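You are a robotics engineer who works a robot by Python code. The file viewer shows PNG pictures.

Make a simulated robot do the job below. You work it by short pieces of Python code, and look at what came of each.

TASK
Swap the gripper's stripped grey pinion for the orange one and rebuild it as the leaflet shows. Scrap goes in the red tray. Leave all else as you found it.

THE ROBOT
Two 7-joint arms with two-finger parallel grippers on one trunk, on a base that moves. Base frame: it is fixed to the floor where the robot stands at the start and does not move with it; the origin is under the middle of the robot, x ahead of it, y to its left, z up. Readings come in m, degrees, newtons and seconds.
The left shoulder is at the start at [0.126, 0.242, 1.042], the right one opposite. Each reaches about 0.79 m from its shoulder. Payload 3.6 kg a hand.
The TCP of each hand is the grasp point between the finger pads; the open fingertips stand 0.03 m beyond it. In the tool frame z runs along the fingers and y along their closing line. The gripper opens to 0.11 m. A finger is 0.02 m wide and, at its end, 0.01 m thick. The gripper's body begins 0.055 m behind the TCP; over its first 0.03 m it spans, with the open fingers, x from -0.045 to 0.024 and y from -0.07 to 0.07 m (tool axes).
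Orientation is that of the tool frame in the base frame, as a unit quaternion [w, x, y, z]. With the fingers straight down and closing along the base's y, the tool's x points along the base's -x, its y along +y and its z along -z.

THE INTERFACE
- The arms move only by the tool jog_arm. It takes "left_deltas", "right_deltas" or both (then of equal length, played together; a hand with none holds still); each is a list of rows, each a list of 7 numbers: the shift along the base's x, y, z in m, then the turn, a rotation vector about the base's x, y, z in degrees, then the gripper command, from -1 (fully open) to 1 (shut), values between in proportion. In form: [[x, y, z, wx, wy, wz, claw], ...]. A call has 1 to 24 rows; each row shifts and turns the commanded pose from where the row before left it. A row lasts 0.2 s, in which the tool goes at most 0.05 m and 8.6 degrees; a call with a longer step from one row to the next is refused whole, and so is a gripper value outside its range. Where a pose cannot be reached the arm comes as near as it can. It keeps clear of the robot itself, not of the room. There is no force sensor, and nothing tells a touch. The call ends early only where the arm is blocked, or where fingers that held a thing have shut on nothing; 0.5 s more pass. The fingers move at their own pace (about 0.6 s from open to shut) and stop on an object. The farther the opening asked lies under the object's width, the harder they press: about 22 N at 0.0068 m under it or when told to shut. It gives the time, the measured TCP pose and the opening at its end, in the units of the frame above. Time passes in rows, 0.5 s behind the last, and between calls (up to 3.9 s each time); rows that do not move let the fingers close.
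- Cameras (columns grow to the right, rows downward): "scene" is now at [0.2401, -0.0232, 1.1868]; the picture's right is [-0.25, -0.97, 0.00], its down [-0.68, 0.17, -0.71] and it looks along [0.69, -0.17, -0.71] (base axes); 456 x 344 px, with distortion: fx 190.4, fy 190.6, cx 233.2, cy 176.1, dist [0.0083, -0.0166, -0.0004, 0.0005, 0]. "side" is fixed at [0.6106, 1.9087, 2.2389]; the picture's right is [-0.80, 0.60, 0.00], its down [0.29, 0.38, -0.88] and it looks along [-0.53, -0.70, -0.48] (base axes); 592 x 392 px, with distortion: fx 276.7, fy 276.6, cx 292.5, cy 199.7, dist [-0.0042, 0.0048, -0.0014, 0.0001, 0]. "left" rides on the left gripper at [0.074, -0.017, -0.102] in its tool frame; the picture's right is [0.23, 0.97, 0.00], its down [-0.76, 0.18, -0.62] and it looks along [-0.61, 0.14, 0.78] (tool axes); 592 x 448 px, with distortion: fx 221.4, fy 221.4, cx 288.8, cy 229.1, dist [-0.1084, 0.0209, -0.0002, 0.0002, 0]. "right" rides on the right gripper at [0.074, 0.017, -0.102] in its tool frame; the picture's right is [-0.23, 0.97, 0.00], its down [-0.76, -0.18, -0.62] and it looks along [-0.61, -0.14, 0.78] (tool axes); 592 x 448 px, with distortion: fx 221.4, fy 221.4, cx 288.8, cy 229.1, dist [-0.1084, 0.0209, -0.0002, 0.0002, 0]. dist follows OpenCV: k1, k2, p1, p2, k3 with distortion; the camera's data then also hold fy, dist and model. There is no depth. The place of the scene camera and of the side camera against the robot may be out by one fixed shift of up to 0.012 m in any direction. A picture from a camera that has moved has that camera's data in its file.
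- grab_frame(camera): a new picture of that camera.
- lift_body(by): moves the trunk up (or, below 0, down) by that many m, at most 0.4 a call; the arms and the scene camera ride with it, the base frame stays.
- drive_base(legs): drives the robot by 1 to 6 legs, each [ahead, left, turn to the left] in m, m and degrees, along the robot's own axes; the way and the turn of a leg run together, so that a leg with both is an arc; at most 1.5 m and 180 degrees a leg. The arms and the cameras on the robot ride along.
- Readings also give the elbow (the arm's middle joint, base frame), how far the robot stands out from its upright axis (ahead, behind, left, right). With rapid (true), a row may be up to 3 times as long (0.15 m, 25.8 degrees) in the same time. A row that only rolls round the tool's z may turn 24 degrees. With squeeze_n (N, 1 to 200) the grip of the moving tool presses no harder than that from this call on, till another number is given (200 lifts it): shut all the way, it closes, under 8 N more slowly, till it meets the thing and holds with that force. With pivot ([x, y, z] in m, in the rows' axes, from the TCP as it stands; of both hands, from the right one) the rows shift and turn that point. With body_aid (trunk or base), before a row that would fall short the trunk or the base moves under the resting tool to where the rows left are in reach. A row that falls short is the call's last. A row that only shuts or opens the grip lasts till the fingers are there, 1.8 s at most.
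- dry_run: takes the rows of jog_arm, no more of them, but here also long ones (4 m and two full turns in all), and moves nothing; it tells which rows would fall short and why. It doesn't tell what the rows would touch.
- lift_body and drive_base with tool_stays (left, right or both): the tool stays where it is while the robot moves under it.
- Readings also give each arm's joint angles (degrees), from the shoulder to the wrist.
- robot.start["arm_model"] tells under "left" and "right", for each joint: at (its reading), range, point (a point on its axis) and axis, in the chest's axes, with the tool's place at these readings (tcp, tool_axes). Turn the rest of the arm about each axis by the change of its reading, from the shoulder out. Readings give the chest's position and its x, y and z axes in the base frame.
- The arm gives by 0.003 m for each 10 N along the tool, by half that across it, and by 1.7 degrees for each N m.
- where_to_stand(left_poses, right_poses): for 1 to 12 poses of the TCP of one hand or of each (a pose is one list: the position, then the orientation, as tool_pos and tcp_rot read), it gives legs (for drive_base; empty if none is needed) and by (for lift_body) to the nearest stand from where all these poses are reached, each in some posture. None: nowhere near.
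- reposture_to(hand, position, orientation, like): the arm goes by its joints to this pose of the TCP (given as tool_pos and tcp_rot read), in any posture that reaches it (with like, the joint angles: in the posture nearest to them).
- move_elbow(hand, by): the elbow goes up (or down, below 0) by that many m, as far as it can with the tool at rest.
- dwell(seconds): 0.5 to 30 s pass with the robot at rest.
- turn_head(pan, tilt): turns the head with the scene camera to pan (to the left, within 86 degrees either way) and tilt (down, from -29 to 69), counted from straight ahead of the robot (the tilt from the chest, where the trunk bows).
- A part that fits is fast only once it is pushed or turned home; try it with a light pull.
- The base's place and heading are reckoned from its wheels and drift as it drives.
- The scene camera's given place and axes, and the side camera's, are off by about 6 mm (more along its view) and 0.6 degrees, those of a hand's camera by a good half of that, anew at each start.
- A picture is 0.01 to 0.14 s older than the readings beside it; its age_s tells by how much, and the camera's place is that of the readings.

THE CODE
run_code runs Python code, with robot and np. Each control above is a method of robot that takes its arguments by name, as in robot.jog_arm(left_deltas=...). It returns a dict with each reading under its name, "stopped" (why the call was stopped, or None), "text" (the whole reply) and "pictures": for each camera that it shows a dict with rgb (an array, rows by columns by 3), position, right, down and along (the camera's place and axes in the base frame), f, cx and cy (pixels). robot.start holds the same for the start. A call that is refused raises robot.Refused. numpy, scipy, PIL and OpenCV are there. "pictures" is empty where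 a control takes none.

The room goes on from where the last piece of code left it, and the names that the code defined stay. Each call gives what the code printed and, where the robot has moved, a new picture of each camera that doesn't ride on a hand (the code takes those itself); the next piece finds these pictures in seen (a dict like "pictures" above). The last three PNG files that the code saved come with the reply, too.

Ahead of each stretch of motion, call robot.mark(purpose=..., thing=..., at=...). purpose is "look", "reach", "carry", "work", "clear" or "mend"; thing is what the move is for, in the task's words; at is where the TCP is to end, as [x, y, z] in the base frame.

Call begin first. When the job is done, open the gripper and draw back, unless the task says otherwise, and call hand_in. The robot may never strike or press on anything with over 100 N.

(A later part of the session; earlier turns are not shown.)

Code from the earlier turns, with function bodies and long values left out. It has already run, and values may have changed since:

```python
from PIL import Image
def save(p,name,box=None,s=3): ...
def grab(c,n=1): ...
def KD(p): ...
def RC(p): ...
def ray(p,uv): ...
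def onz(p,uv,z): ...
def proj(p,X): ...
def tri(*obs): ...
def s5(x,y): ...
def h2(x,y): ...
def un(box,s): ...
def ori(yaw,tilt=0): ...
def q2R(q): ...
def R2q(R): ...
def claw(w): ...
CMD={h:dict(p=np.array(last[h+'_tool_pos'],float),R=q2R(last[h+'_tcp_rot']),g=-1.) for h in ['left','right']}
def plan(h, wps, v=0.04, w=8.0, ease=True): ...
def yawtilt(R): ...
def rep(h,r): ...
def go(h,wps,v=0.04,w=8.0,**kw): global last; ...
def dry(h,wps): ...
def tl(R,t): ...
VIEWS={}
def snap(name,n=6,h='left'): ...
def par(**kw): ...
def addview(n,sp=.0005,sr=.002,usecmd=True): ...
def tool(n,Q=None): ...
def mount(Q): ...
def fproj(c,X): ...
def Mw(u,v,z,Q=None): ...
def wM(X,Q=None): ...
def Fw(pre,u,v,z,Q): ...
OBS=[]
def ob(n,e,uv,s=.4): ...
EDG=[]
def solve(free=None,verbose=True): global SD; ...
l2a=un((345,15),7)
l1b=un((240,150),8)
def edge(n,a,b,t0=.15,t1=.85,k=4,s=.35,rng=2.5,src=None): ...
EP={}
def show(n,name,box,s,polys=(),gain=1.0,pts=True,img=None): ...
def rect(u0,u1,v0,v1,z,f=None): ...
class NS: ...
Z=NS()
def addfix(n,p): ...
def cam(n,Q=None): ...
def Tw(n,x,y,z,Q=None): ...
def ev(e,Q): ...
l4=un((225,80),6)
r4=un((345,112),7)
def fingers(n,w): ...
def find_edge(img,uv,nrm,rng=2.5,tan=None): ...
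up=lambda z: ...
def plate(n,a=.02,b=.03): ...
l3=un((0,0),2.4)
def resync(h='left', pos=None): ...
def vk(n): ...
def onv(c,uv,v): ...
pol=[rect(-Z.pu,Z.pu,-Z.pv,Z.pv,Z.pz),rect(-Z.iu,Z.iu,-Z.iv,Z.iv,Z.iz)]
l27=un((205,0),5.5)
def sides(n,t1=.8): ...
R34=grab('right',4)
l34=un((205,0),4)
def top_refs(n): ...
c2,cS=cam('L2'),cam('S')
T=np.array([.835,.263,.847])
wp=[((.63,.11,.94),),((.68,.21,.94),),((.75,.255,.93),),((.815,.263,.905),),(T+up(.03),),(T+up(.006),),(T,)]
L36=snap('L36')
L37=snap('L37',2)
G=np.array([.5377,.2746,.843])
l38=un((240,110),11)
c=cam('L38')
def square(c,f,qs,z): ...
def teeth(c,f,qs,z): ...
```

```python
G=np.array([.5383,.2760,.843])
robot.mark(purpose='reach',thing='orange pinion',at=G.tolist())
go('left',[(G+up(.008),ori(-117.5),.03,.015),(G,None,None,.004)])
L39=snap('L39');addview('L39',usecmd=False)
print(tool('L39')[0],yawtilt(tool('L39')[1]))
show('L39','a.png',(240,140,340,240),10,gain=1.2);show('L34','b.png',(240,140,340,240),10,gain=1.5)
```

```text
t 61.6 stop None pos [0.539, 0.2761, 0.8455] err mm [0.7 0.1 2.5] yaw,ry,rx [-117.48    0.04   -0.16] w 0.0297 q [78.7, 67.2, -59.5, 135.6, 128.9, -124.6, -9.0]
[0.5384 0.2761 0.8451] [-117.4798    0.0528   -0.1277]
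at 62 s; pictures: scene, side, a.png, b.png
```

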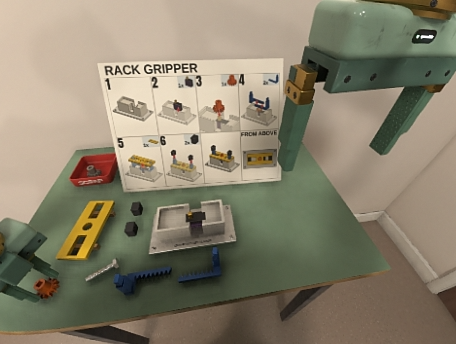

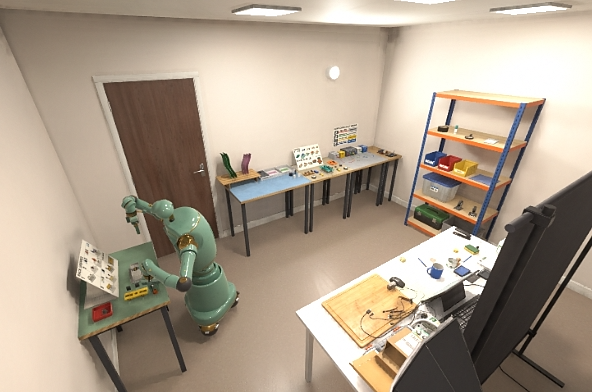

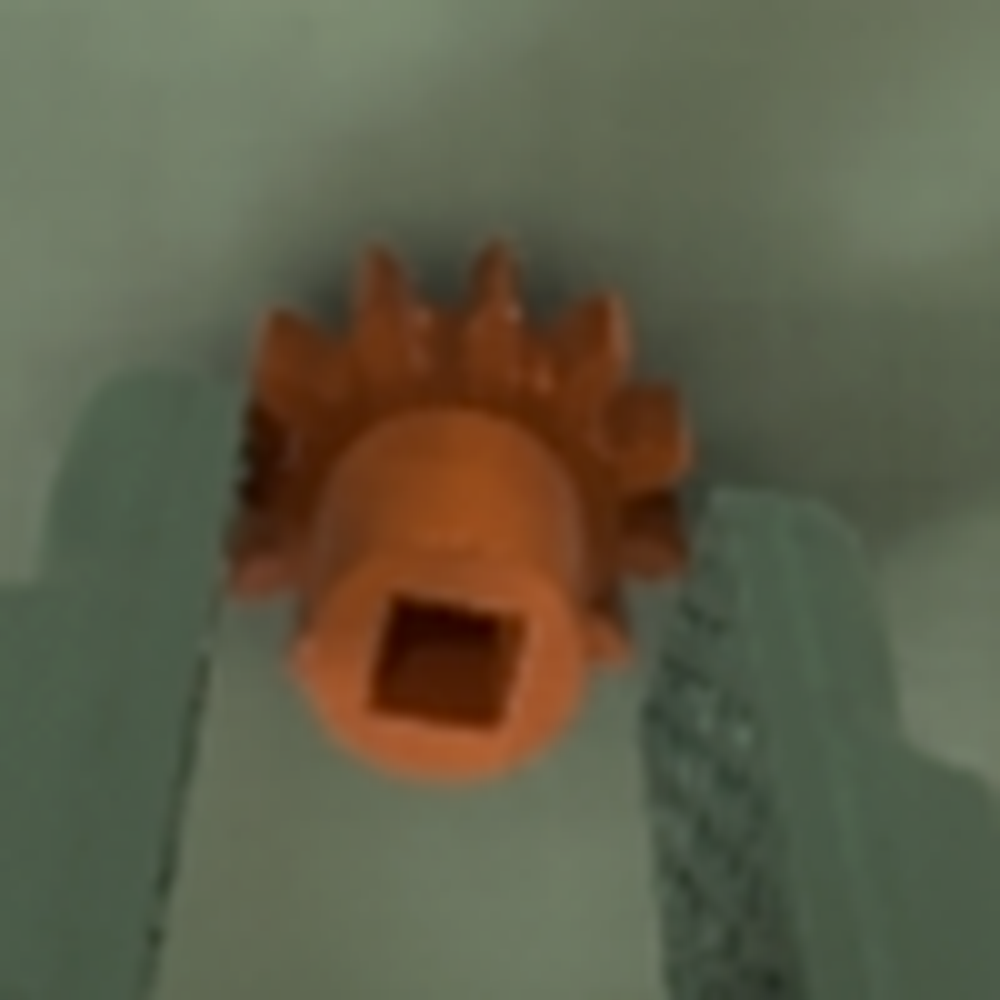

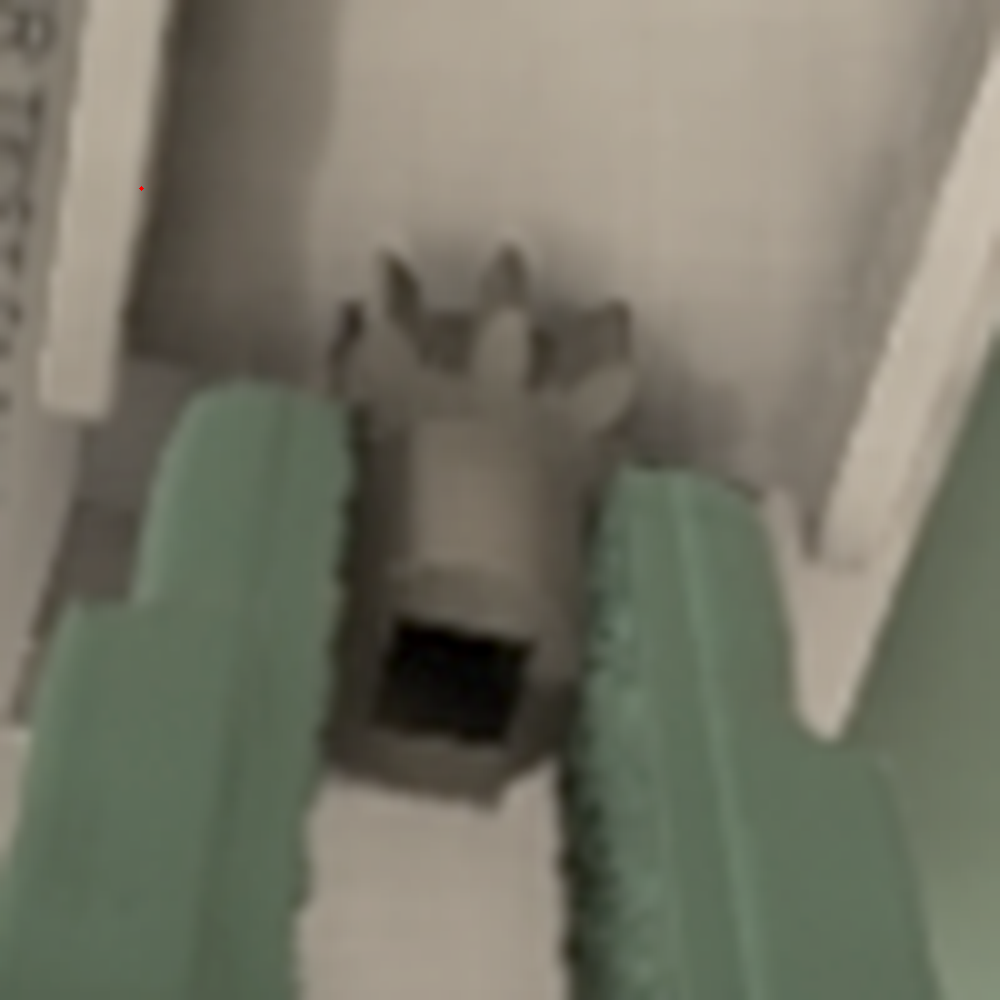

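```python
def onaxis(c,uv,u=0,v=0):
    o,d=ray(c,uv);P=Mw(u,v,0)[:2];t=((P-o[:2])@d[:2])/(d[:2]@d[:2]);return wM(o+t*d)
print('shaft top',onaxis(cam('R'),r4(505,358)),onv(cam('L35'),l34(325,656),.004),onv(cam('L27'),l27(555,638),-.004))
def solve1(n):
    global OBS,EDG
    O,E=OBS,EDG;OBS=[o for o in O if o[0]==n];EDG=[e for e in E if e[0]==n]
    try: solve(vk(n))
    finally: OBS,EDG=O,E
def locate(n,fn):
    addview(n,sp=.0006,usecmd=False)
    for i in range(2):
        EDG[:]=[e for e in EDG if e[0]!=n];EP[n]=[];fn(n)
        if i==0:
            import io,contextlib
            with contextlib.redirect_stdout(io.StringIO()): solve1(n)
        else: solve1(n)
    t,R=tool(n);print(n,'in model',wM(t),yawtilt(R).round(2),'true-cmd',((t-VIEWS[n]['cmd'][0])*1e3).round(1));return t,R
G=G-up(.0012)
robot.mark(purpose='reach',thing='orange pinion',at=G.tolist())
go('left',[(G,None,.025),(G,None,0)])
L40=snap('L40');addview('L40',usecmd=False)
SEAT_p,SEAT_pR=tool('L34');YAW=-94.15
H=SEAT_p+up(.021)
robot.mark(purpose='carry',thing='orange pinion',at=H.tolist())
go('left',[(G+up(.03),),((.55,.235,.915),ori(-112)),((.59,.06,.935),ori(-97)),(H+up(.018)+[-.002,.008,0],ori(YAW),None,.025),(H+up(.008),),(H,None,None,.004)],v=.046)
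L41=snap('L41');t,R=locate('L41',top_refs);print('off',(t-SEAT_p)*1e3)
show('L41','a.png',(240,140,340,240),10,gain=1.3);show('L41','b.png',(205,0,405,280),4,pol,gain=1.3);R41=grab('right',4);save(R41,'c.png',(345,112,525,232),7)
```

```text
shaft top [-0.0007  0.0006  0.8555] [-0.0015  0.004   0.8579] [ 0.0003 -0.004   0.8591]
t 62.3 stop None pos [0.5385, 0.2763, 0.845] err mm [0.2 0.3 3.2] yaw,ry,rx [-117.48    0.04   -0.16] w 0.0165 q [78.5, 67.3, -59.5, 135.7, 128.7, -124.5, -9.1]
t 65.1 stop None pos [0.6025, 0.0075, 0.9087] err mm [-0.6  0.   0.5] yaw,ry,rx [-94.3    0.09  -0.24] w 0.0165 q [106.9, 14.0, -78.9, 103.2, 136.3, -125.4, 39.0]
L41_x=-0.3(0.2) L41_y=0.9(0.1) L41_z=1.0(0.4)
L41 in model [-0.0008  0.0001  0.9091] [-94.29   0.19  -0.1 ] true-cmd [-1.   0.6  0.9]
off [-1.0127  0.6125 21.8983]
at 65 s; pictures: scene, side, a.png, b.png, c.png
```

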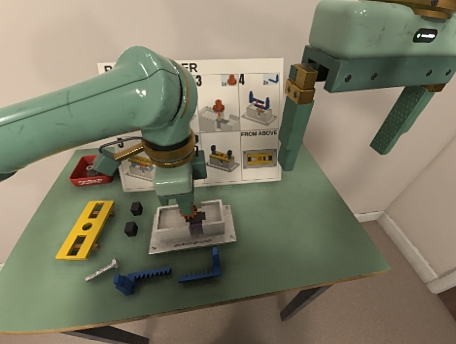

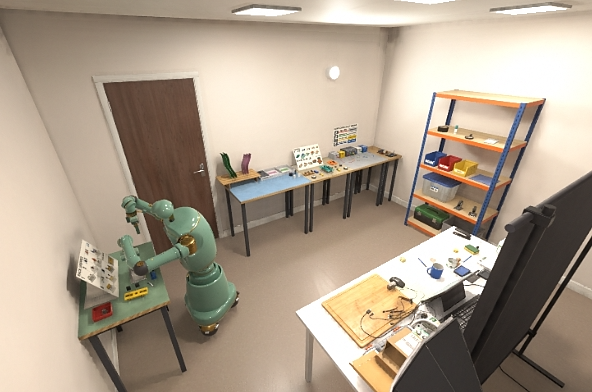

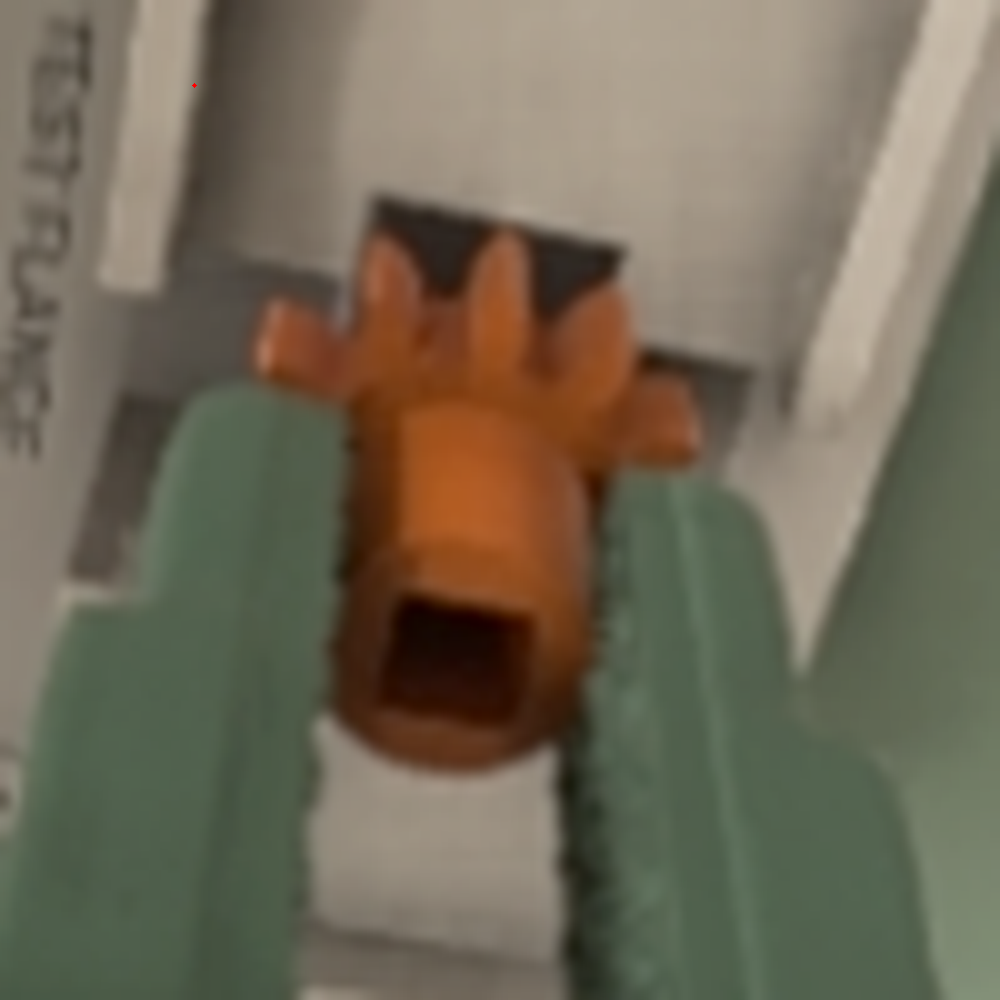

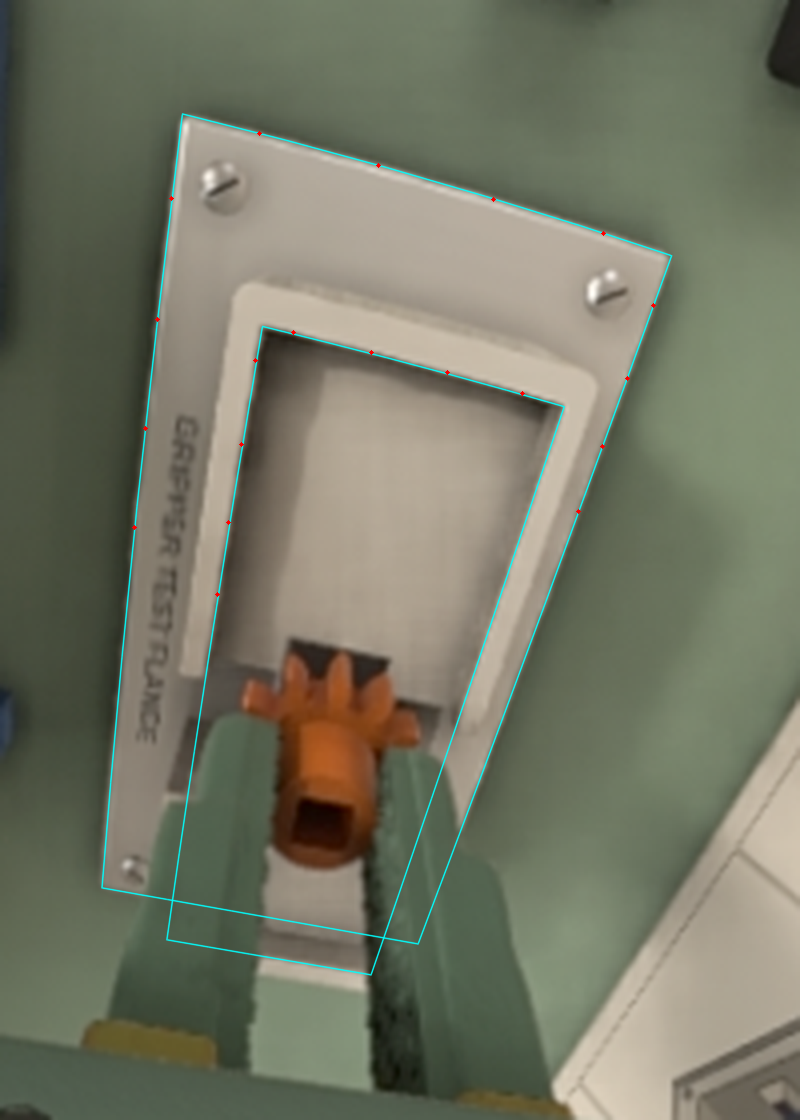

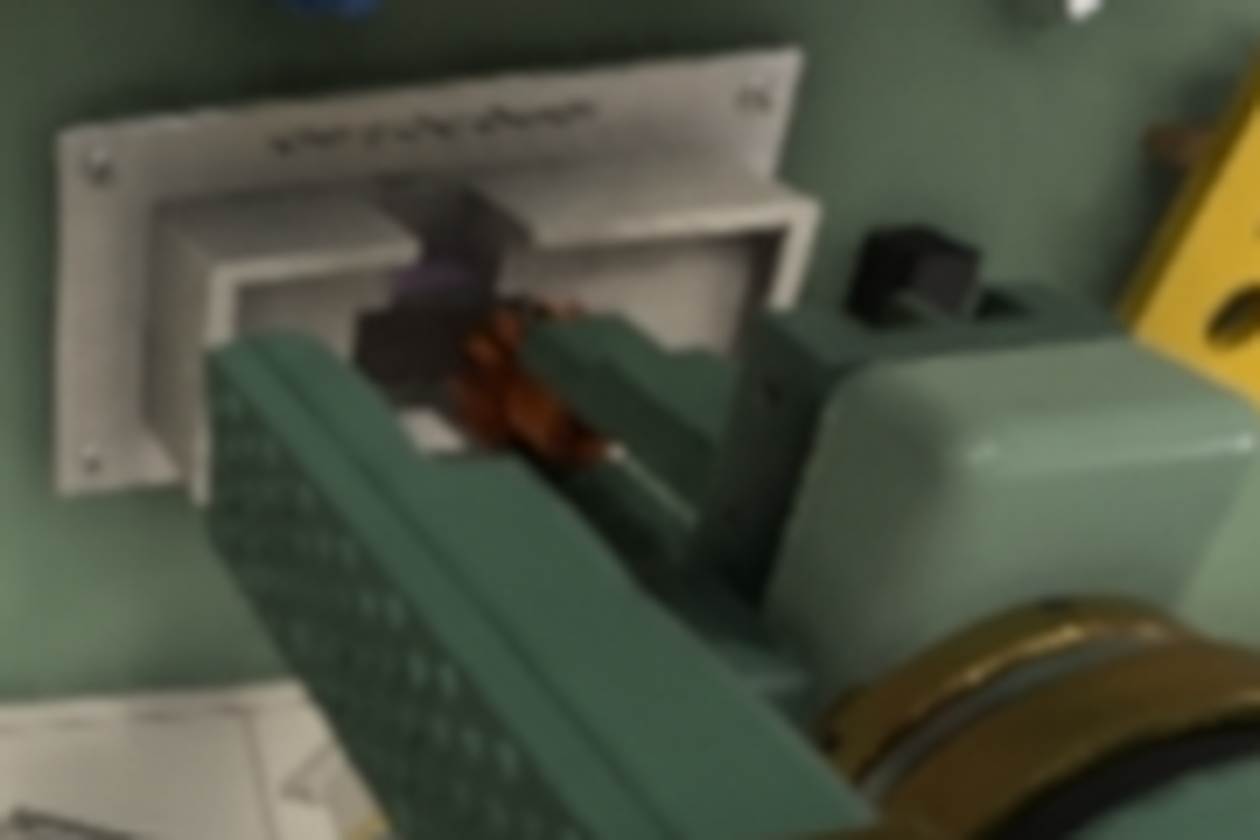

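```python
l39=un((240,140),10);cT=cam('T')
zg=SEAT_p[2]-Z.hz; zo=tool('L40')[0][2]-Z.tz-(Z.hz-.844)
a=square(cT,l39,[(395,617),(535,641),(510,746),(373,724)],zg);b=square(cT,l39,[(398,594),(539,619),(515,733),(378,710)],zo);print(a,b)
tgt=SEAT_p+SEAT_pR.apply(a[0]-b[0]);print(wM(tgt))
d=tgt-t;d[2]=-.004;print(d)
go('left',[(CMD['left']['p']+d,None,None,.002)])
L42=snap('L42');t,R=locate('L42',top_refs);print('off',(t-tgt)*1e3)
```

```text
(array([-0.0005,  0.0001,  0.016 ]), np.float64(88.41811741893524), np.float64(0.008420073872657774)) (array([0.0004, 0.0002, 0.0167]), np.float64(87.89853145134745), np.float64(0.008736862142265217))
[ 0.0002 -0.0013  0.888 ]
[ 0.0009 -0.0015 -0.004 ]
t 66.0 stop None pos [0.6023, 0.0071, 0.905] err mm [-1.7  1.1  0.8] yaw,ry,rx [-94.3    0.09  -0.24] w 0.0165 q [106.3, 13.7, -79.0, 102.8, 135.6, -125.3, 38.7]
L42_x=0.7(0.2) L42_y=0.2(0.1) L42_z=0.2(0.3)
L42 in model [ 0.0007 -0.0011  0.9054] [-94.3    0.17  -0.11] true-cmd [-0.4  0.8  1.2]
off [ 0.6003  0.1693 17.4123]
at 66 s; pictures: scene, side
```

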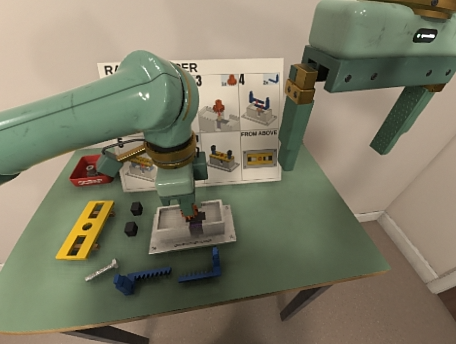

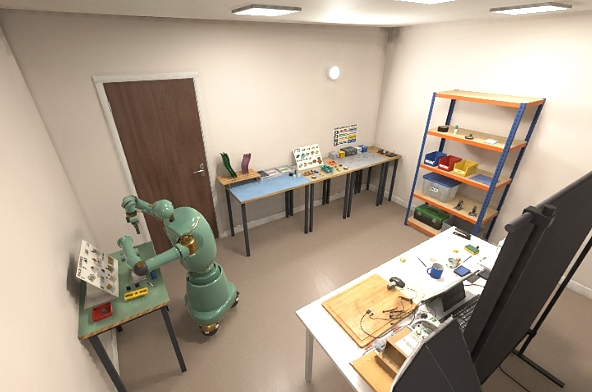

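```python
robot.mark(purpose='work',thing='orange pinion',at=tgt.tolist())
p0=CMD['left']['p']+[-.0004,-.0001,-.002]
go('left',[(p0,),(p0-up(.007),None,None,.0025)])
L43=snap('L43');t,R=locate('L43',top_refs);print('off',(t-tgt)*1e3)
show('L43','a.png',(240,140,340,240),10,gain=1.3)
```

```text
t 67.1 stop None pos [0.6033, 0.0059, 0.8978] err mm [-0.3 -0.   2.6] yaw,ry,rx [-94.3    0.17  -0.16] w 0.0165 q [105.2, 13.6, -79.4, 102.9, 134.1, -124.9, 38.4]
L43_x=0.6(0.2) L43_y=0.2(0.1) L43_z=-0.4(0.3)
L43 in model [ 0.0007 -0.0015  0.8969] [-94.23   0.21  -0.05] true-cmd [-0.1  0.5  1.7]
off [ 0.5569 -0.1952  8.8965]
at 67 s; pictures: scene, side, a.png
```

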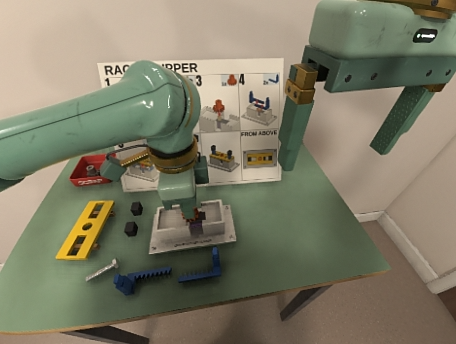

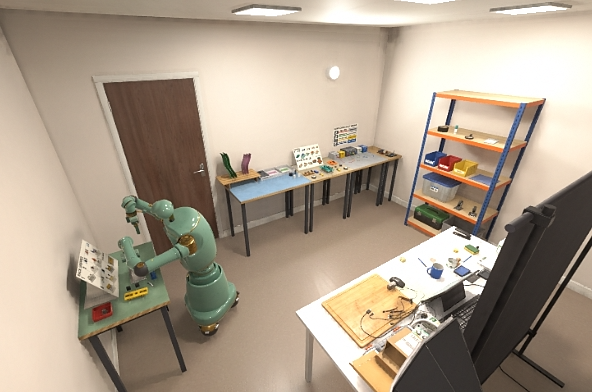

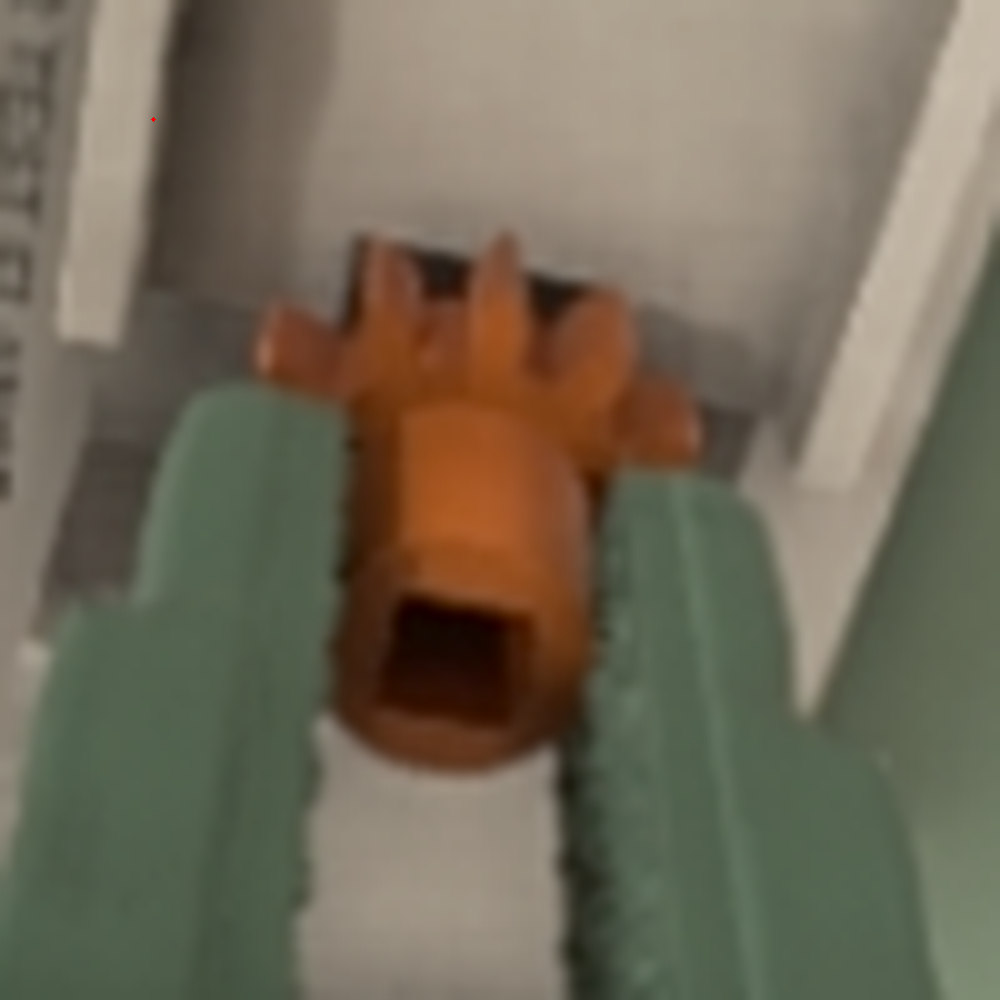

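```python
p0=CMD['left']['p']+[-.0003,0,0]
pp=np.array([p0[0],p0[1],.8812])
go('left',[(pp,None,None,.0025)])
L44=snap('L44');t,R=locate('L44',top_refs);print('off',(t-tgt)*1e3)
show('L44','a.png',(240,140,340,240),10,gain=1.3)
```

```text
t 68.5 stop None pos [0.6032, 0.0059, 0.888] err mm [-0.1 -0.   6.8] yaw,ry,rx [-94.3   0.   -0. ] w 0.0165 q [103.9, 13.5, -79.7, 102.9, 132.4, -124.4, 37.9]
L44_x=0.2(0.1) L44_y=-0.5(0.1) L44_z=0.2(0.3)
L44 in model [ 0.001  -0.0019  0.8878] [-94.29   0.02   0.12] true-cmd [0.5 0.1 6.6]
off [ 0.7652 -0.6199 -0.1605]
at 69 s; pictures: scene, side, a.png
```

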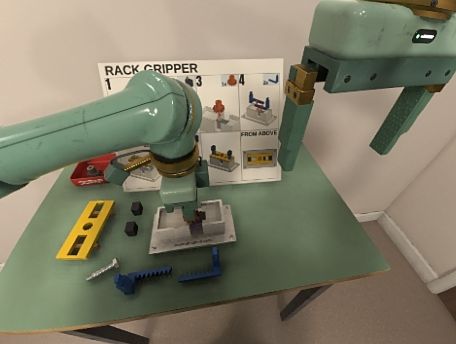

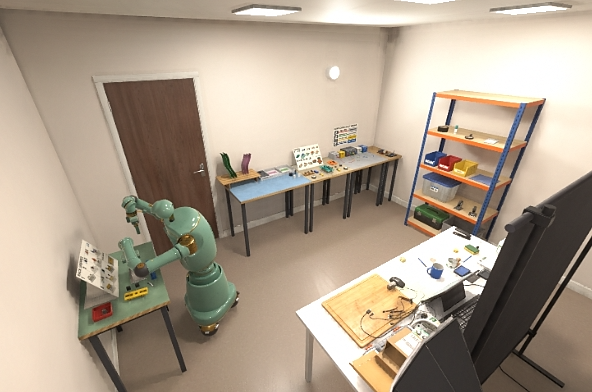

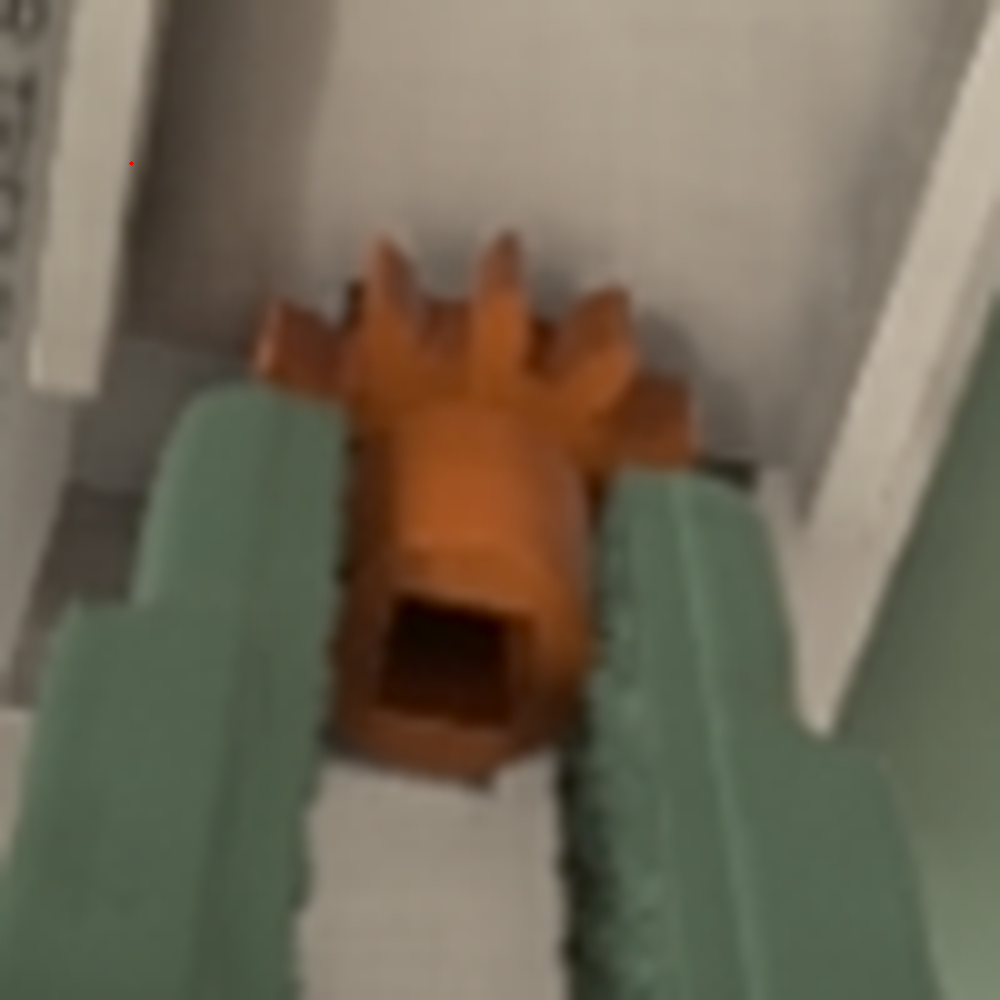

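```python
robot.mark(purpose='work',thing='orange pinion',at=(tgt+up(.007)).tolist())
go('left',[(pp+up(.0055),)])
L45=snap('L45');t,R=locate('L45',top_refs)
go('left',[(pp+up(.0055),),(pp+up(.0125),None,None,.0024)],squeeze_n=1.5)
L46=snap('L46');t,R=locate('L46',top_refs)
sq=lambda z,a=.0044:rect(Z.hu-a,Z.hu+a,Z.hv-a,Z.hv+a,z)
show('L45','a.png',(240,140,340,240),8,[sq(Z.hz)],gain=1.3);show('L46','b.png',(240,140,340,240),8,[sq(Z.hz)],gain=1.3)
```

```text
t 69.0 stop None pos [0.6033, 0.0059, 0.888] err mm [ 0.  -0.   1.3] yaw,ry,rx [-94.46   0.24   0.09] w 0.0165 q [104.2, 13.5, -79.9, 102.9, 132.7, -124.3, 37.9]
L45_x=0.4(0.1) L45_y=-0.0(0.1) L45_z=0.0(0.3)
L45 in model [ 0.0011 -0.002   0.8878] [-94.35   0.23   0.18] true-cmd [ 0.6 -0.   1.1]
t 70.0 stop None pos [0.6042, 0.0054, 0.8936] err mm [ 0.9 -0.5 -0.1] yaw,ry,rx [-93.97   0.01  -0.16] w 0.0176 q [105.1, 13.8, -79.8, 103.2, 133.3, -124.1, 38.4]
L46_x=-0.5(0.1) L46_y=0.6(0.1) L46_z=0.3(0.3)
L46 in model [ 0.0008 -0.0017  0.8943] [-93.89  -0.01  -0.07] true-cmd [0.3 0.3 0.6]
at 70 s; pictures: scene, side, a.png, b.png
```

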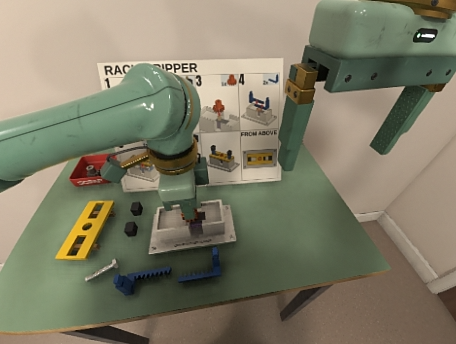

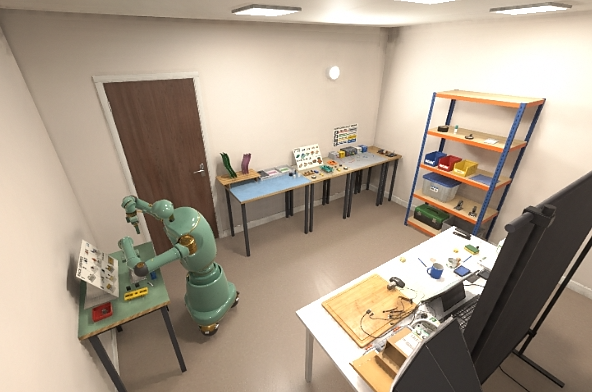

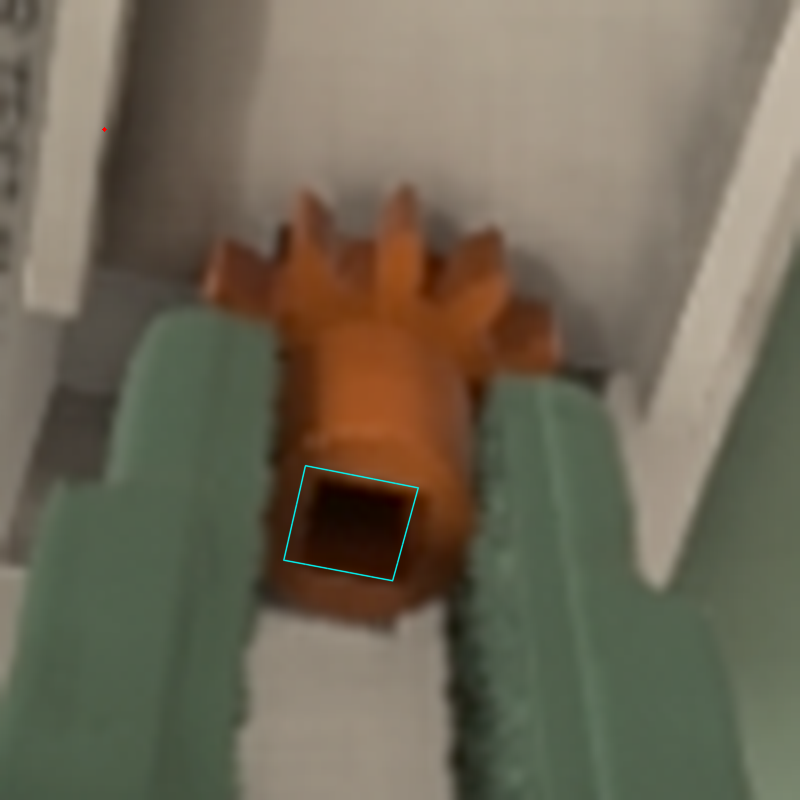

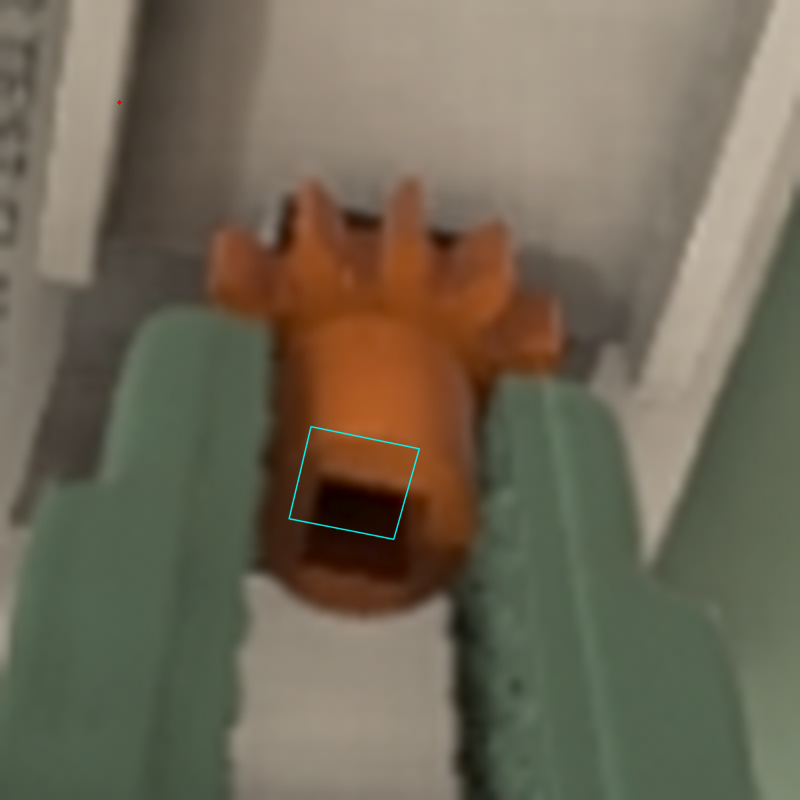

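```python
l45=un((240,140),8)
for n,f,q in [('L34',l39,(453,682)),('L33',un((205,0),5),(398,1043)),('L44',l39,(453,663)),('L45',l45,(365,530))]:
    c=cam(n);print(n,onv(c,f(*q),Z.hv),wM(onz(c,f(*q),Z.hz)))
for n,f,q in [('L34',l39,(511,243)),('L44',l39,(508,228)),('L45',l45,(405,182))]:
    c=cam(n);print(n,onv(c,f(*q),.0168),wM(onz(c,f(*q),.844)))
print(tri((cam('L1'),l1b(793,248)),(cam('L2'),l2a(538,188)),(cam('L38'),l38(503,746)),(cam('L39'),l39(448,664))),tool('L40')[0],tool('L39')[0])
im=[Image.fromarray((255*(VIEWS[n]['rgb']/255.)**(1/1.5)).astype(np.uint8)).crop((235,150,335,230)).resize((800,640),Image.LANCZOS) for n in ['L34','L44','L40','L45']]
W=Image.new('RGB',(1600,1280));[W.paste(m,(800*(i%2),640*(i//2))) for i,m in enumerate(im)];W.save('a.png')
R46=grab('right',6)
im=[Image.fromarray((255*(p['rgb']/255.)**(1/1.5)).astype(np.uint8)).crop((385,135,445,185)).resize((720,600),Image.LANCZOS) for p in [R34,R46]]
W=Image.new('RGB',(1440,600));[W.paste(m,(720*i,0)) for i,m in enumerate(im)];W.save('b.png')
```

```text
L34 [ 0.0003 -0.001   0.8709] [ 0.0003 -0.0008  0.8712]
L33 [-0.0003 -0.001   0.871 ] [-0.0004 -0.0008  0.8712]
L44 [ 0.0008 -0.001   0.8716] [ 0.0008 -0.0013  0.8712]
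L45 [ 0.0011 -0.001   0.8717] [ 0.0011 -0.0013  0.8712]
L34 [0.0001 0.0168 0.8429] [-0.0001  0.0172  0.844 ]
L44 [0.0004 0.0168 0.8446] [0.0005 0.0166 0.844 ]
L45 [0.0003 0.0168 0.8448] [0.0004 0.0165 0.844 ]
(array([0.5381, 0.2756, 0.827 ]), [0.0003, 0.0002, 0.0002, 0.0002]) [0.5378 0.2763 0.8446] [0.5384 0.2761 0.8451]
at 70 s; pictures: a.png, b.png
```

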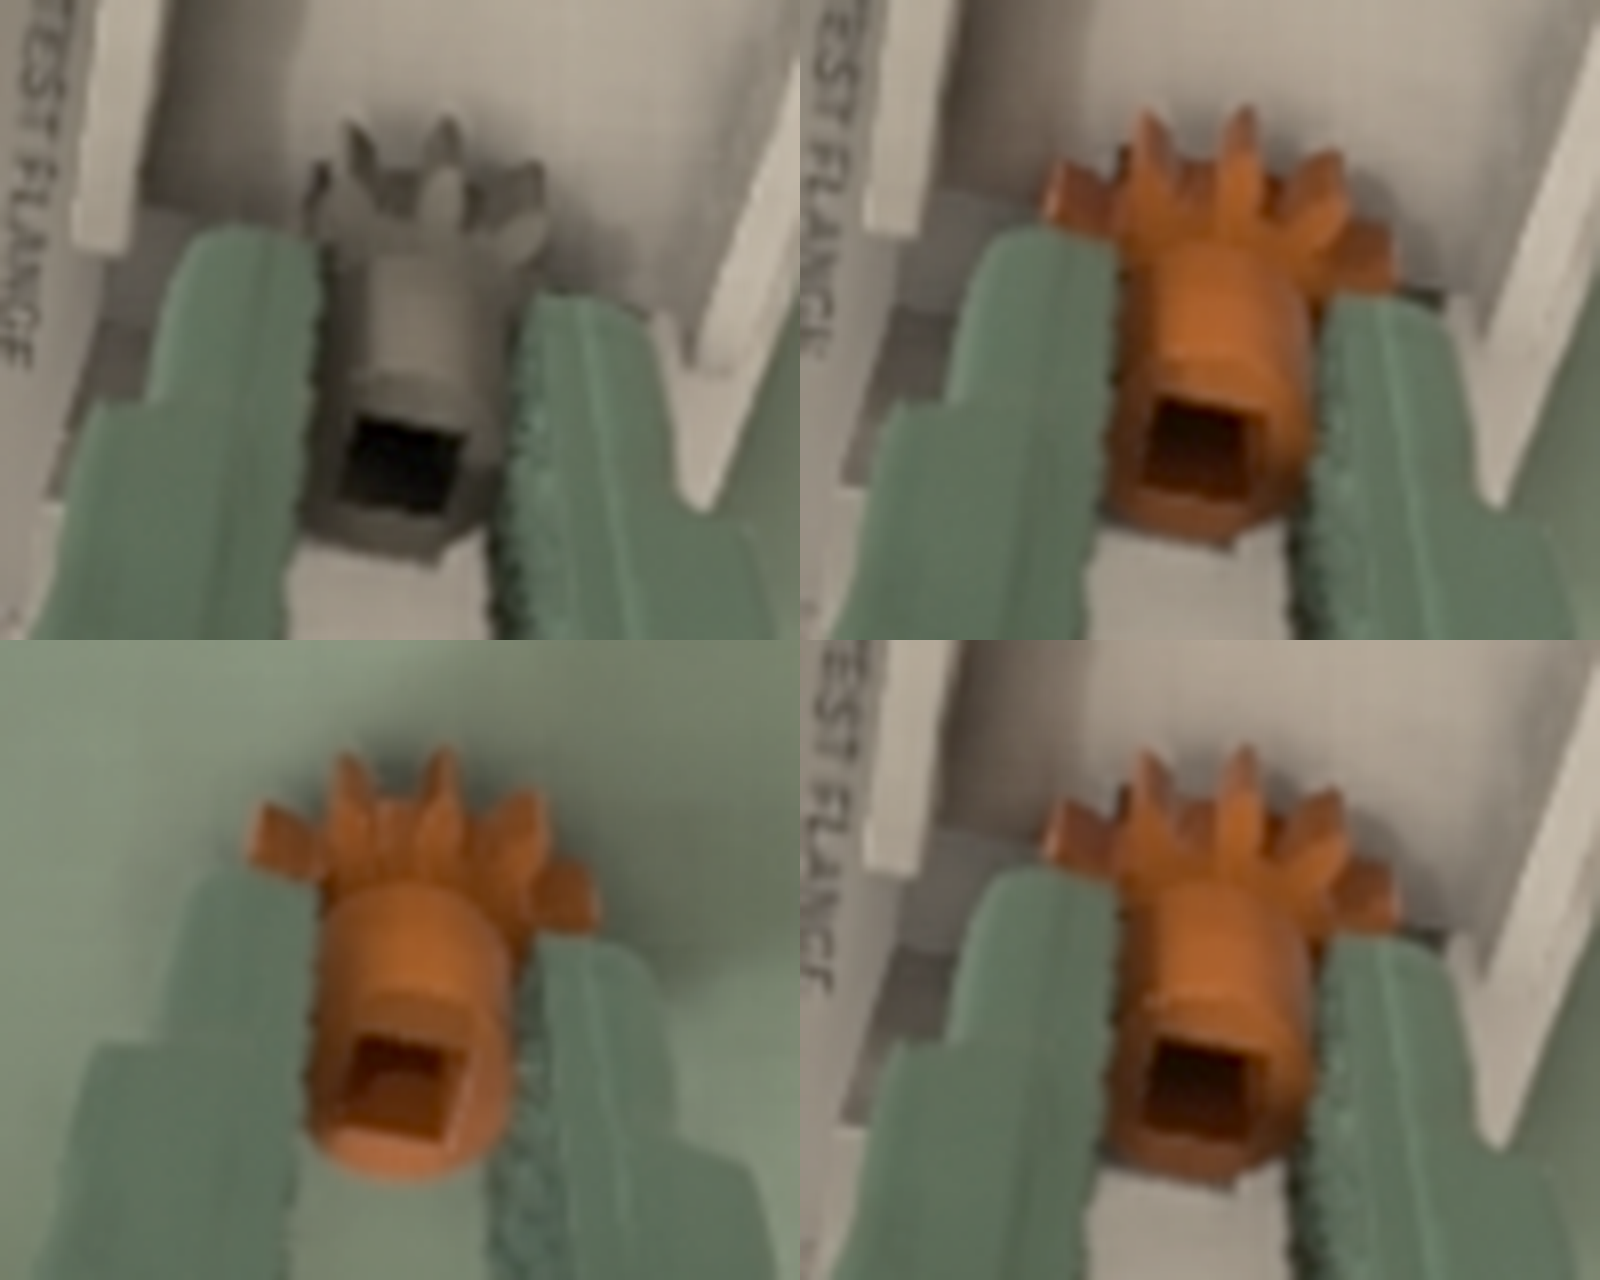

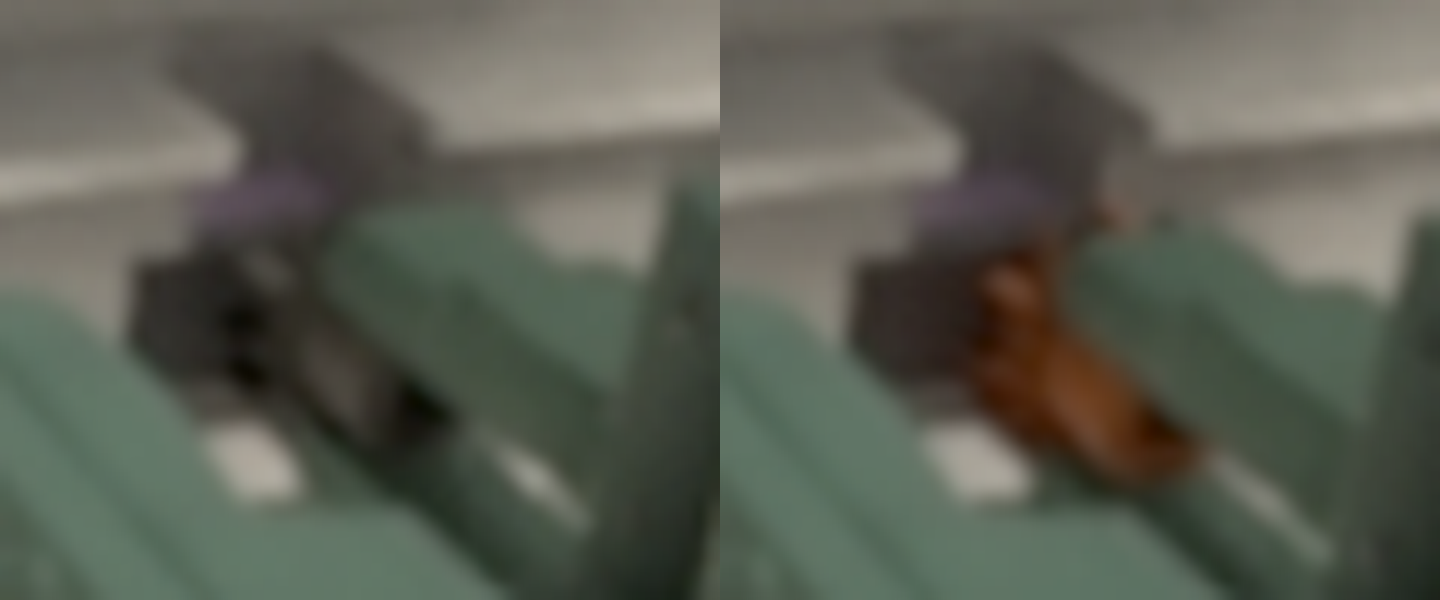

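```python
robot.mark(purpose='mend',thing='orange pinion',at=(tgt+up(.02)).tolist())
p0=CMD['left']['p']
go('left',[(p0,),(p0+[-.001,.0003,.014],None,None,.005)],squeeze_n=200)
L47=snap('L47');t,R=locate('L47',top_refs)
show('L47','a.png',(240,140,340,240),10,gain=1.3)
```

```text
t 71.2 stop None pos [0.6019, 0.0064, 0.908] err mm [-0.4  0.2  0.3] yaw,ry,rx [-93.97   0.01  -0.16] w 0.0168 q [106.6, 13.5, -78.8, 102.9, 136.0, -125.7, 39.7]
L47_x=-0.5(0.2) L47_y=-0.1(0.1) L47_z=0.1(0.3)
L47 in model [-0.0006 -0.0025  0.9078] [-93.88  -0.01  -0.05] true-cmd [-0.2 -0.7  0.1]
at 71 s; pictures: scene, side, a.png
```

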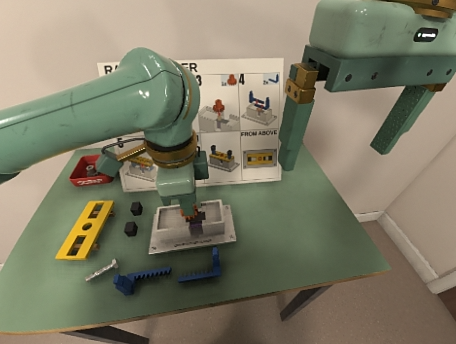

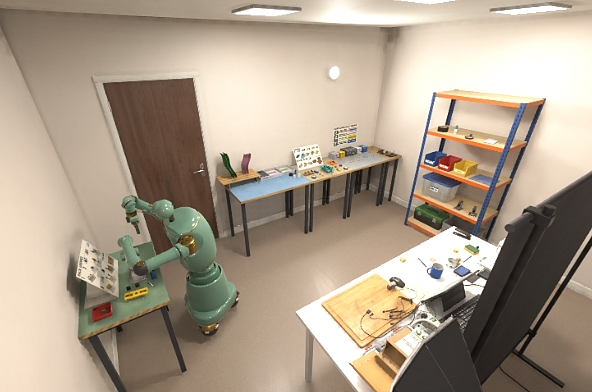

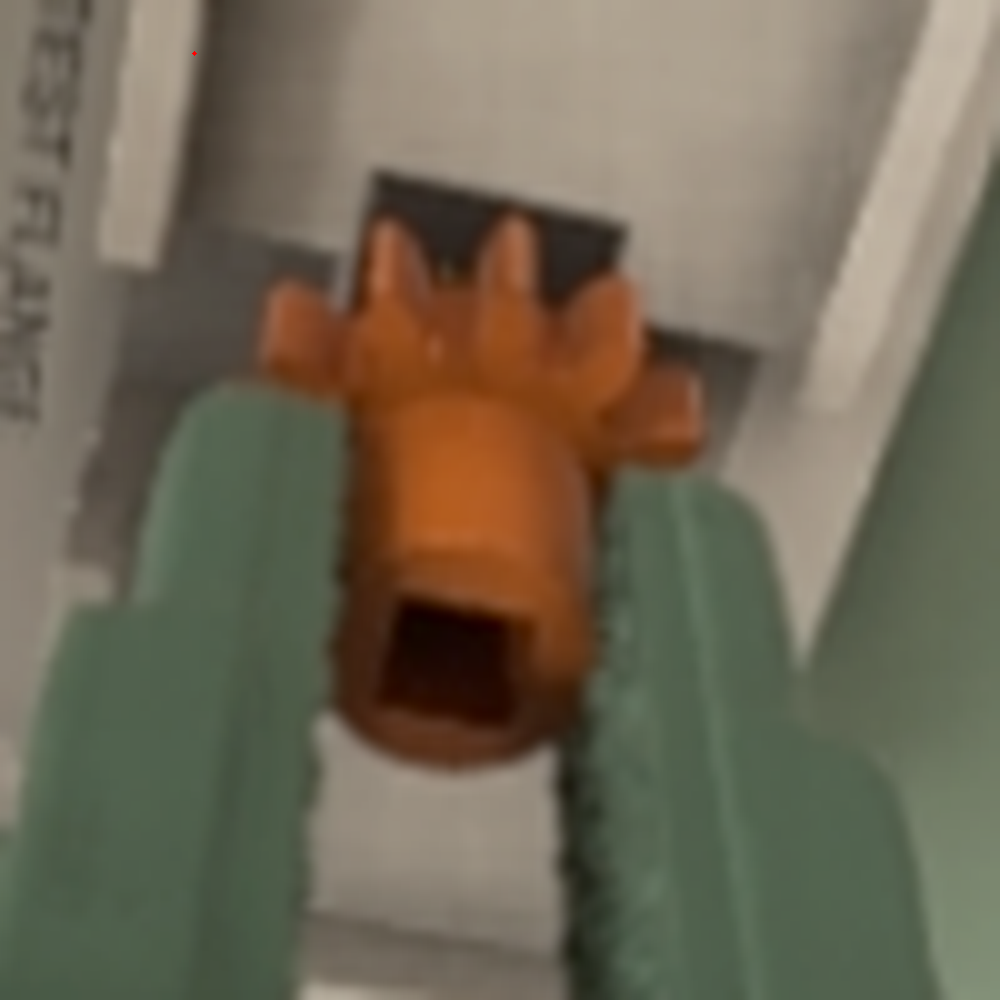

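```python
def toM(u,v,z,t): 
    return CMD['left']['p']+(Mw(u,v,z)-t)
robot.mark(purpose='mend',thing='orange pinion',at=Mw(0,0,.884).tolist())
p1=toM(-.0003,-.0019,.9035,t);p2=toM(-.0003,-.0014,.8905,t)
go('left',[(p1,None,None,.003),(p2,None,None,.0035)])
L48=snap('L48');t,R=locate('L48',top_refs)
go('left',[(p2,None,.0215)])
L49=snap('L49');t,R=locate('L49',top_refs)
show('L48','a.png',(240,140,340,240),8,[sq(Z.hz)],gain=1.3);show('L49','b.png',(240,140,340,240),10,[sq(Z.hz)],gain=1.5)
```

```text
t 72.6 stop None pos [0.6038, 0.0067, 0.8899] err mm [ 1.1 -0.6 -0.5] yaw,ry,rx [-93.89   0.25  -0.23] w 0.0168 q [104.1, 13.9, -79.1, 103.1, 133.2, -124.9, 38.6]
L48_x=-0.3(0.1) L48_y=0.1(0.1) L48_z=1.3(0.3)
L48 in model [ 0.0014 -0.0011  0.8912] [-93.9    0.24  -0.15] true-cmd [ 1.5 -0.5  0.8]
t 73.2 stop None pos [0.6052, 0.008, 0.8911] err mm [2.5 0.7 0.7] yaw,ry,rx [-93.97   0.23   0.25] w 0.0218 q [104.4, 13.7, -79.4, 102.8, 133.4, -125.1, 38.6]
L49_x=-0.1(0.1) L49_y=-0.1(0.1) L49_z=0.2(0.3)
L49 in model [ 0.0027 -0.0004  0.8911] [-93.9    0.22   0.26] true-cmd [2.9 0.1 0.7]
at 73 s; pictures: scene, side, a.png, b.png
```

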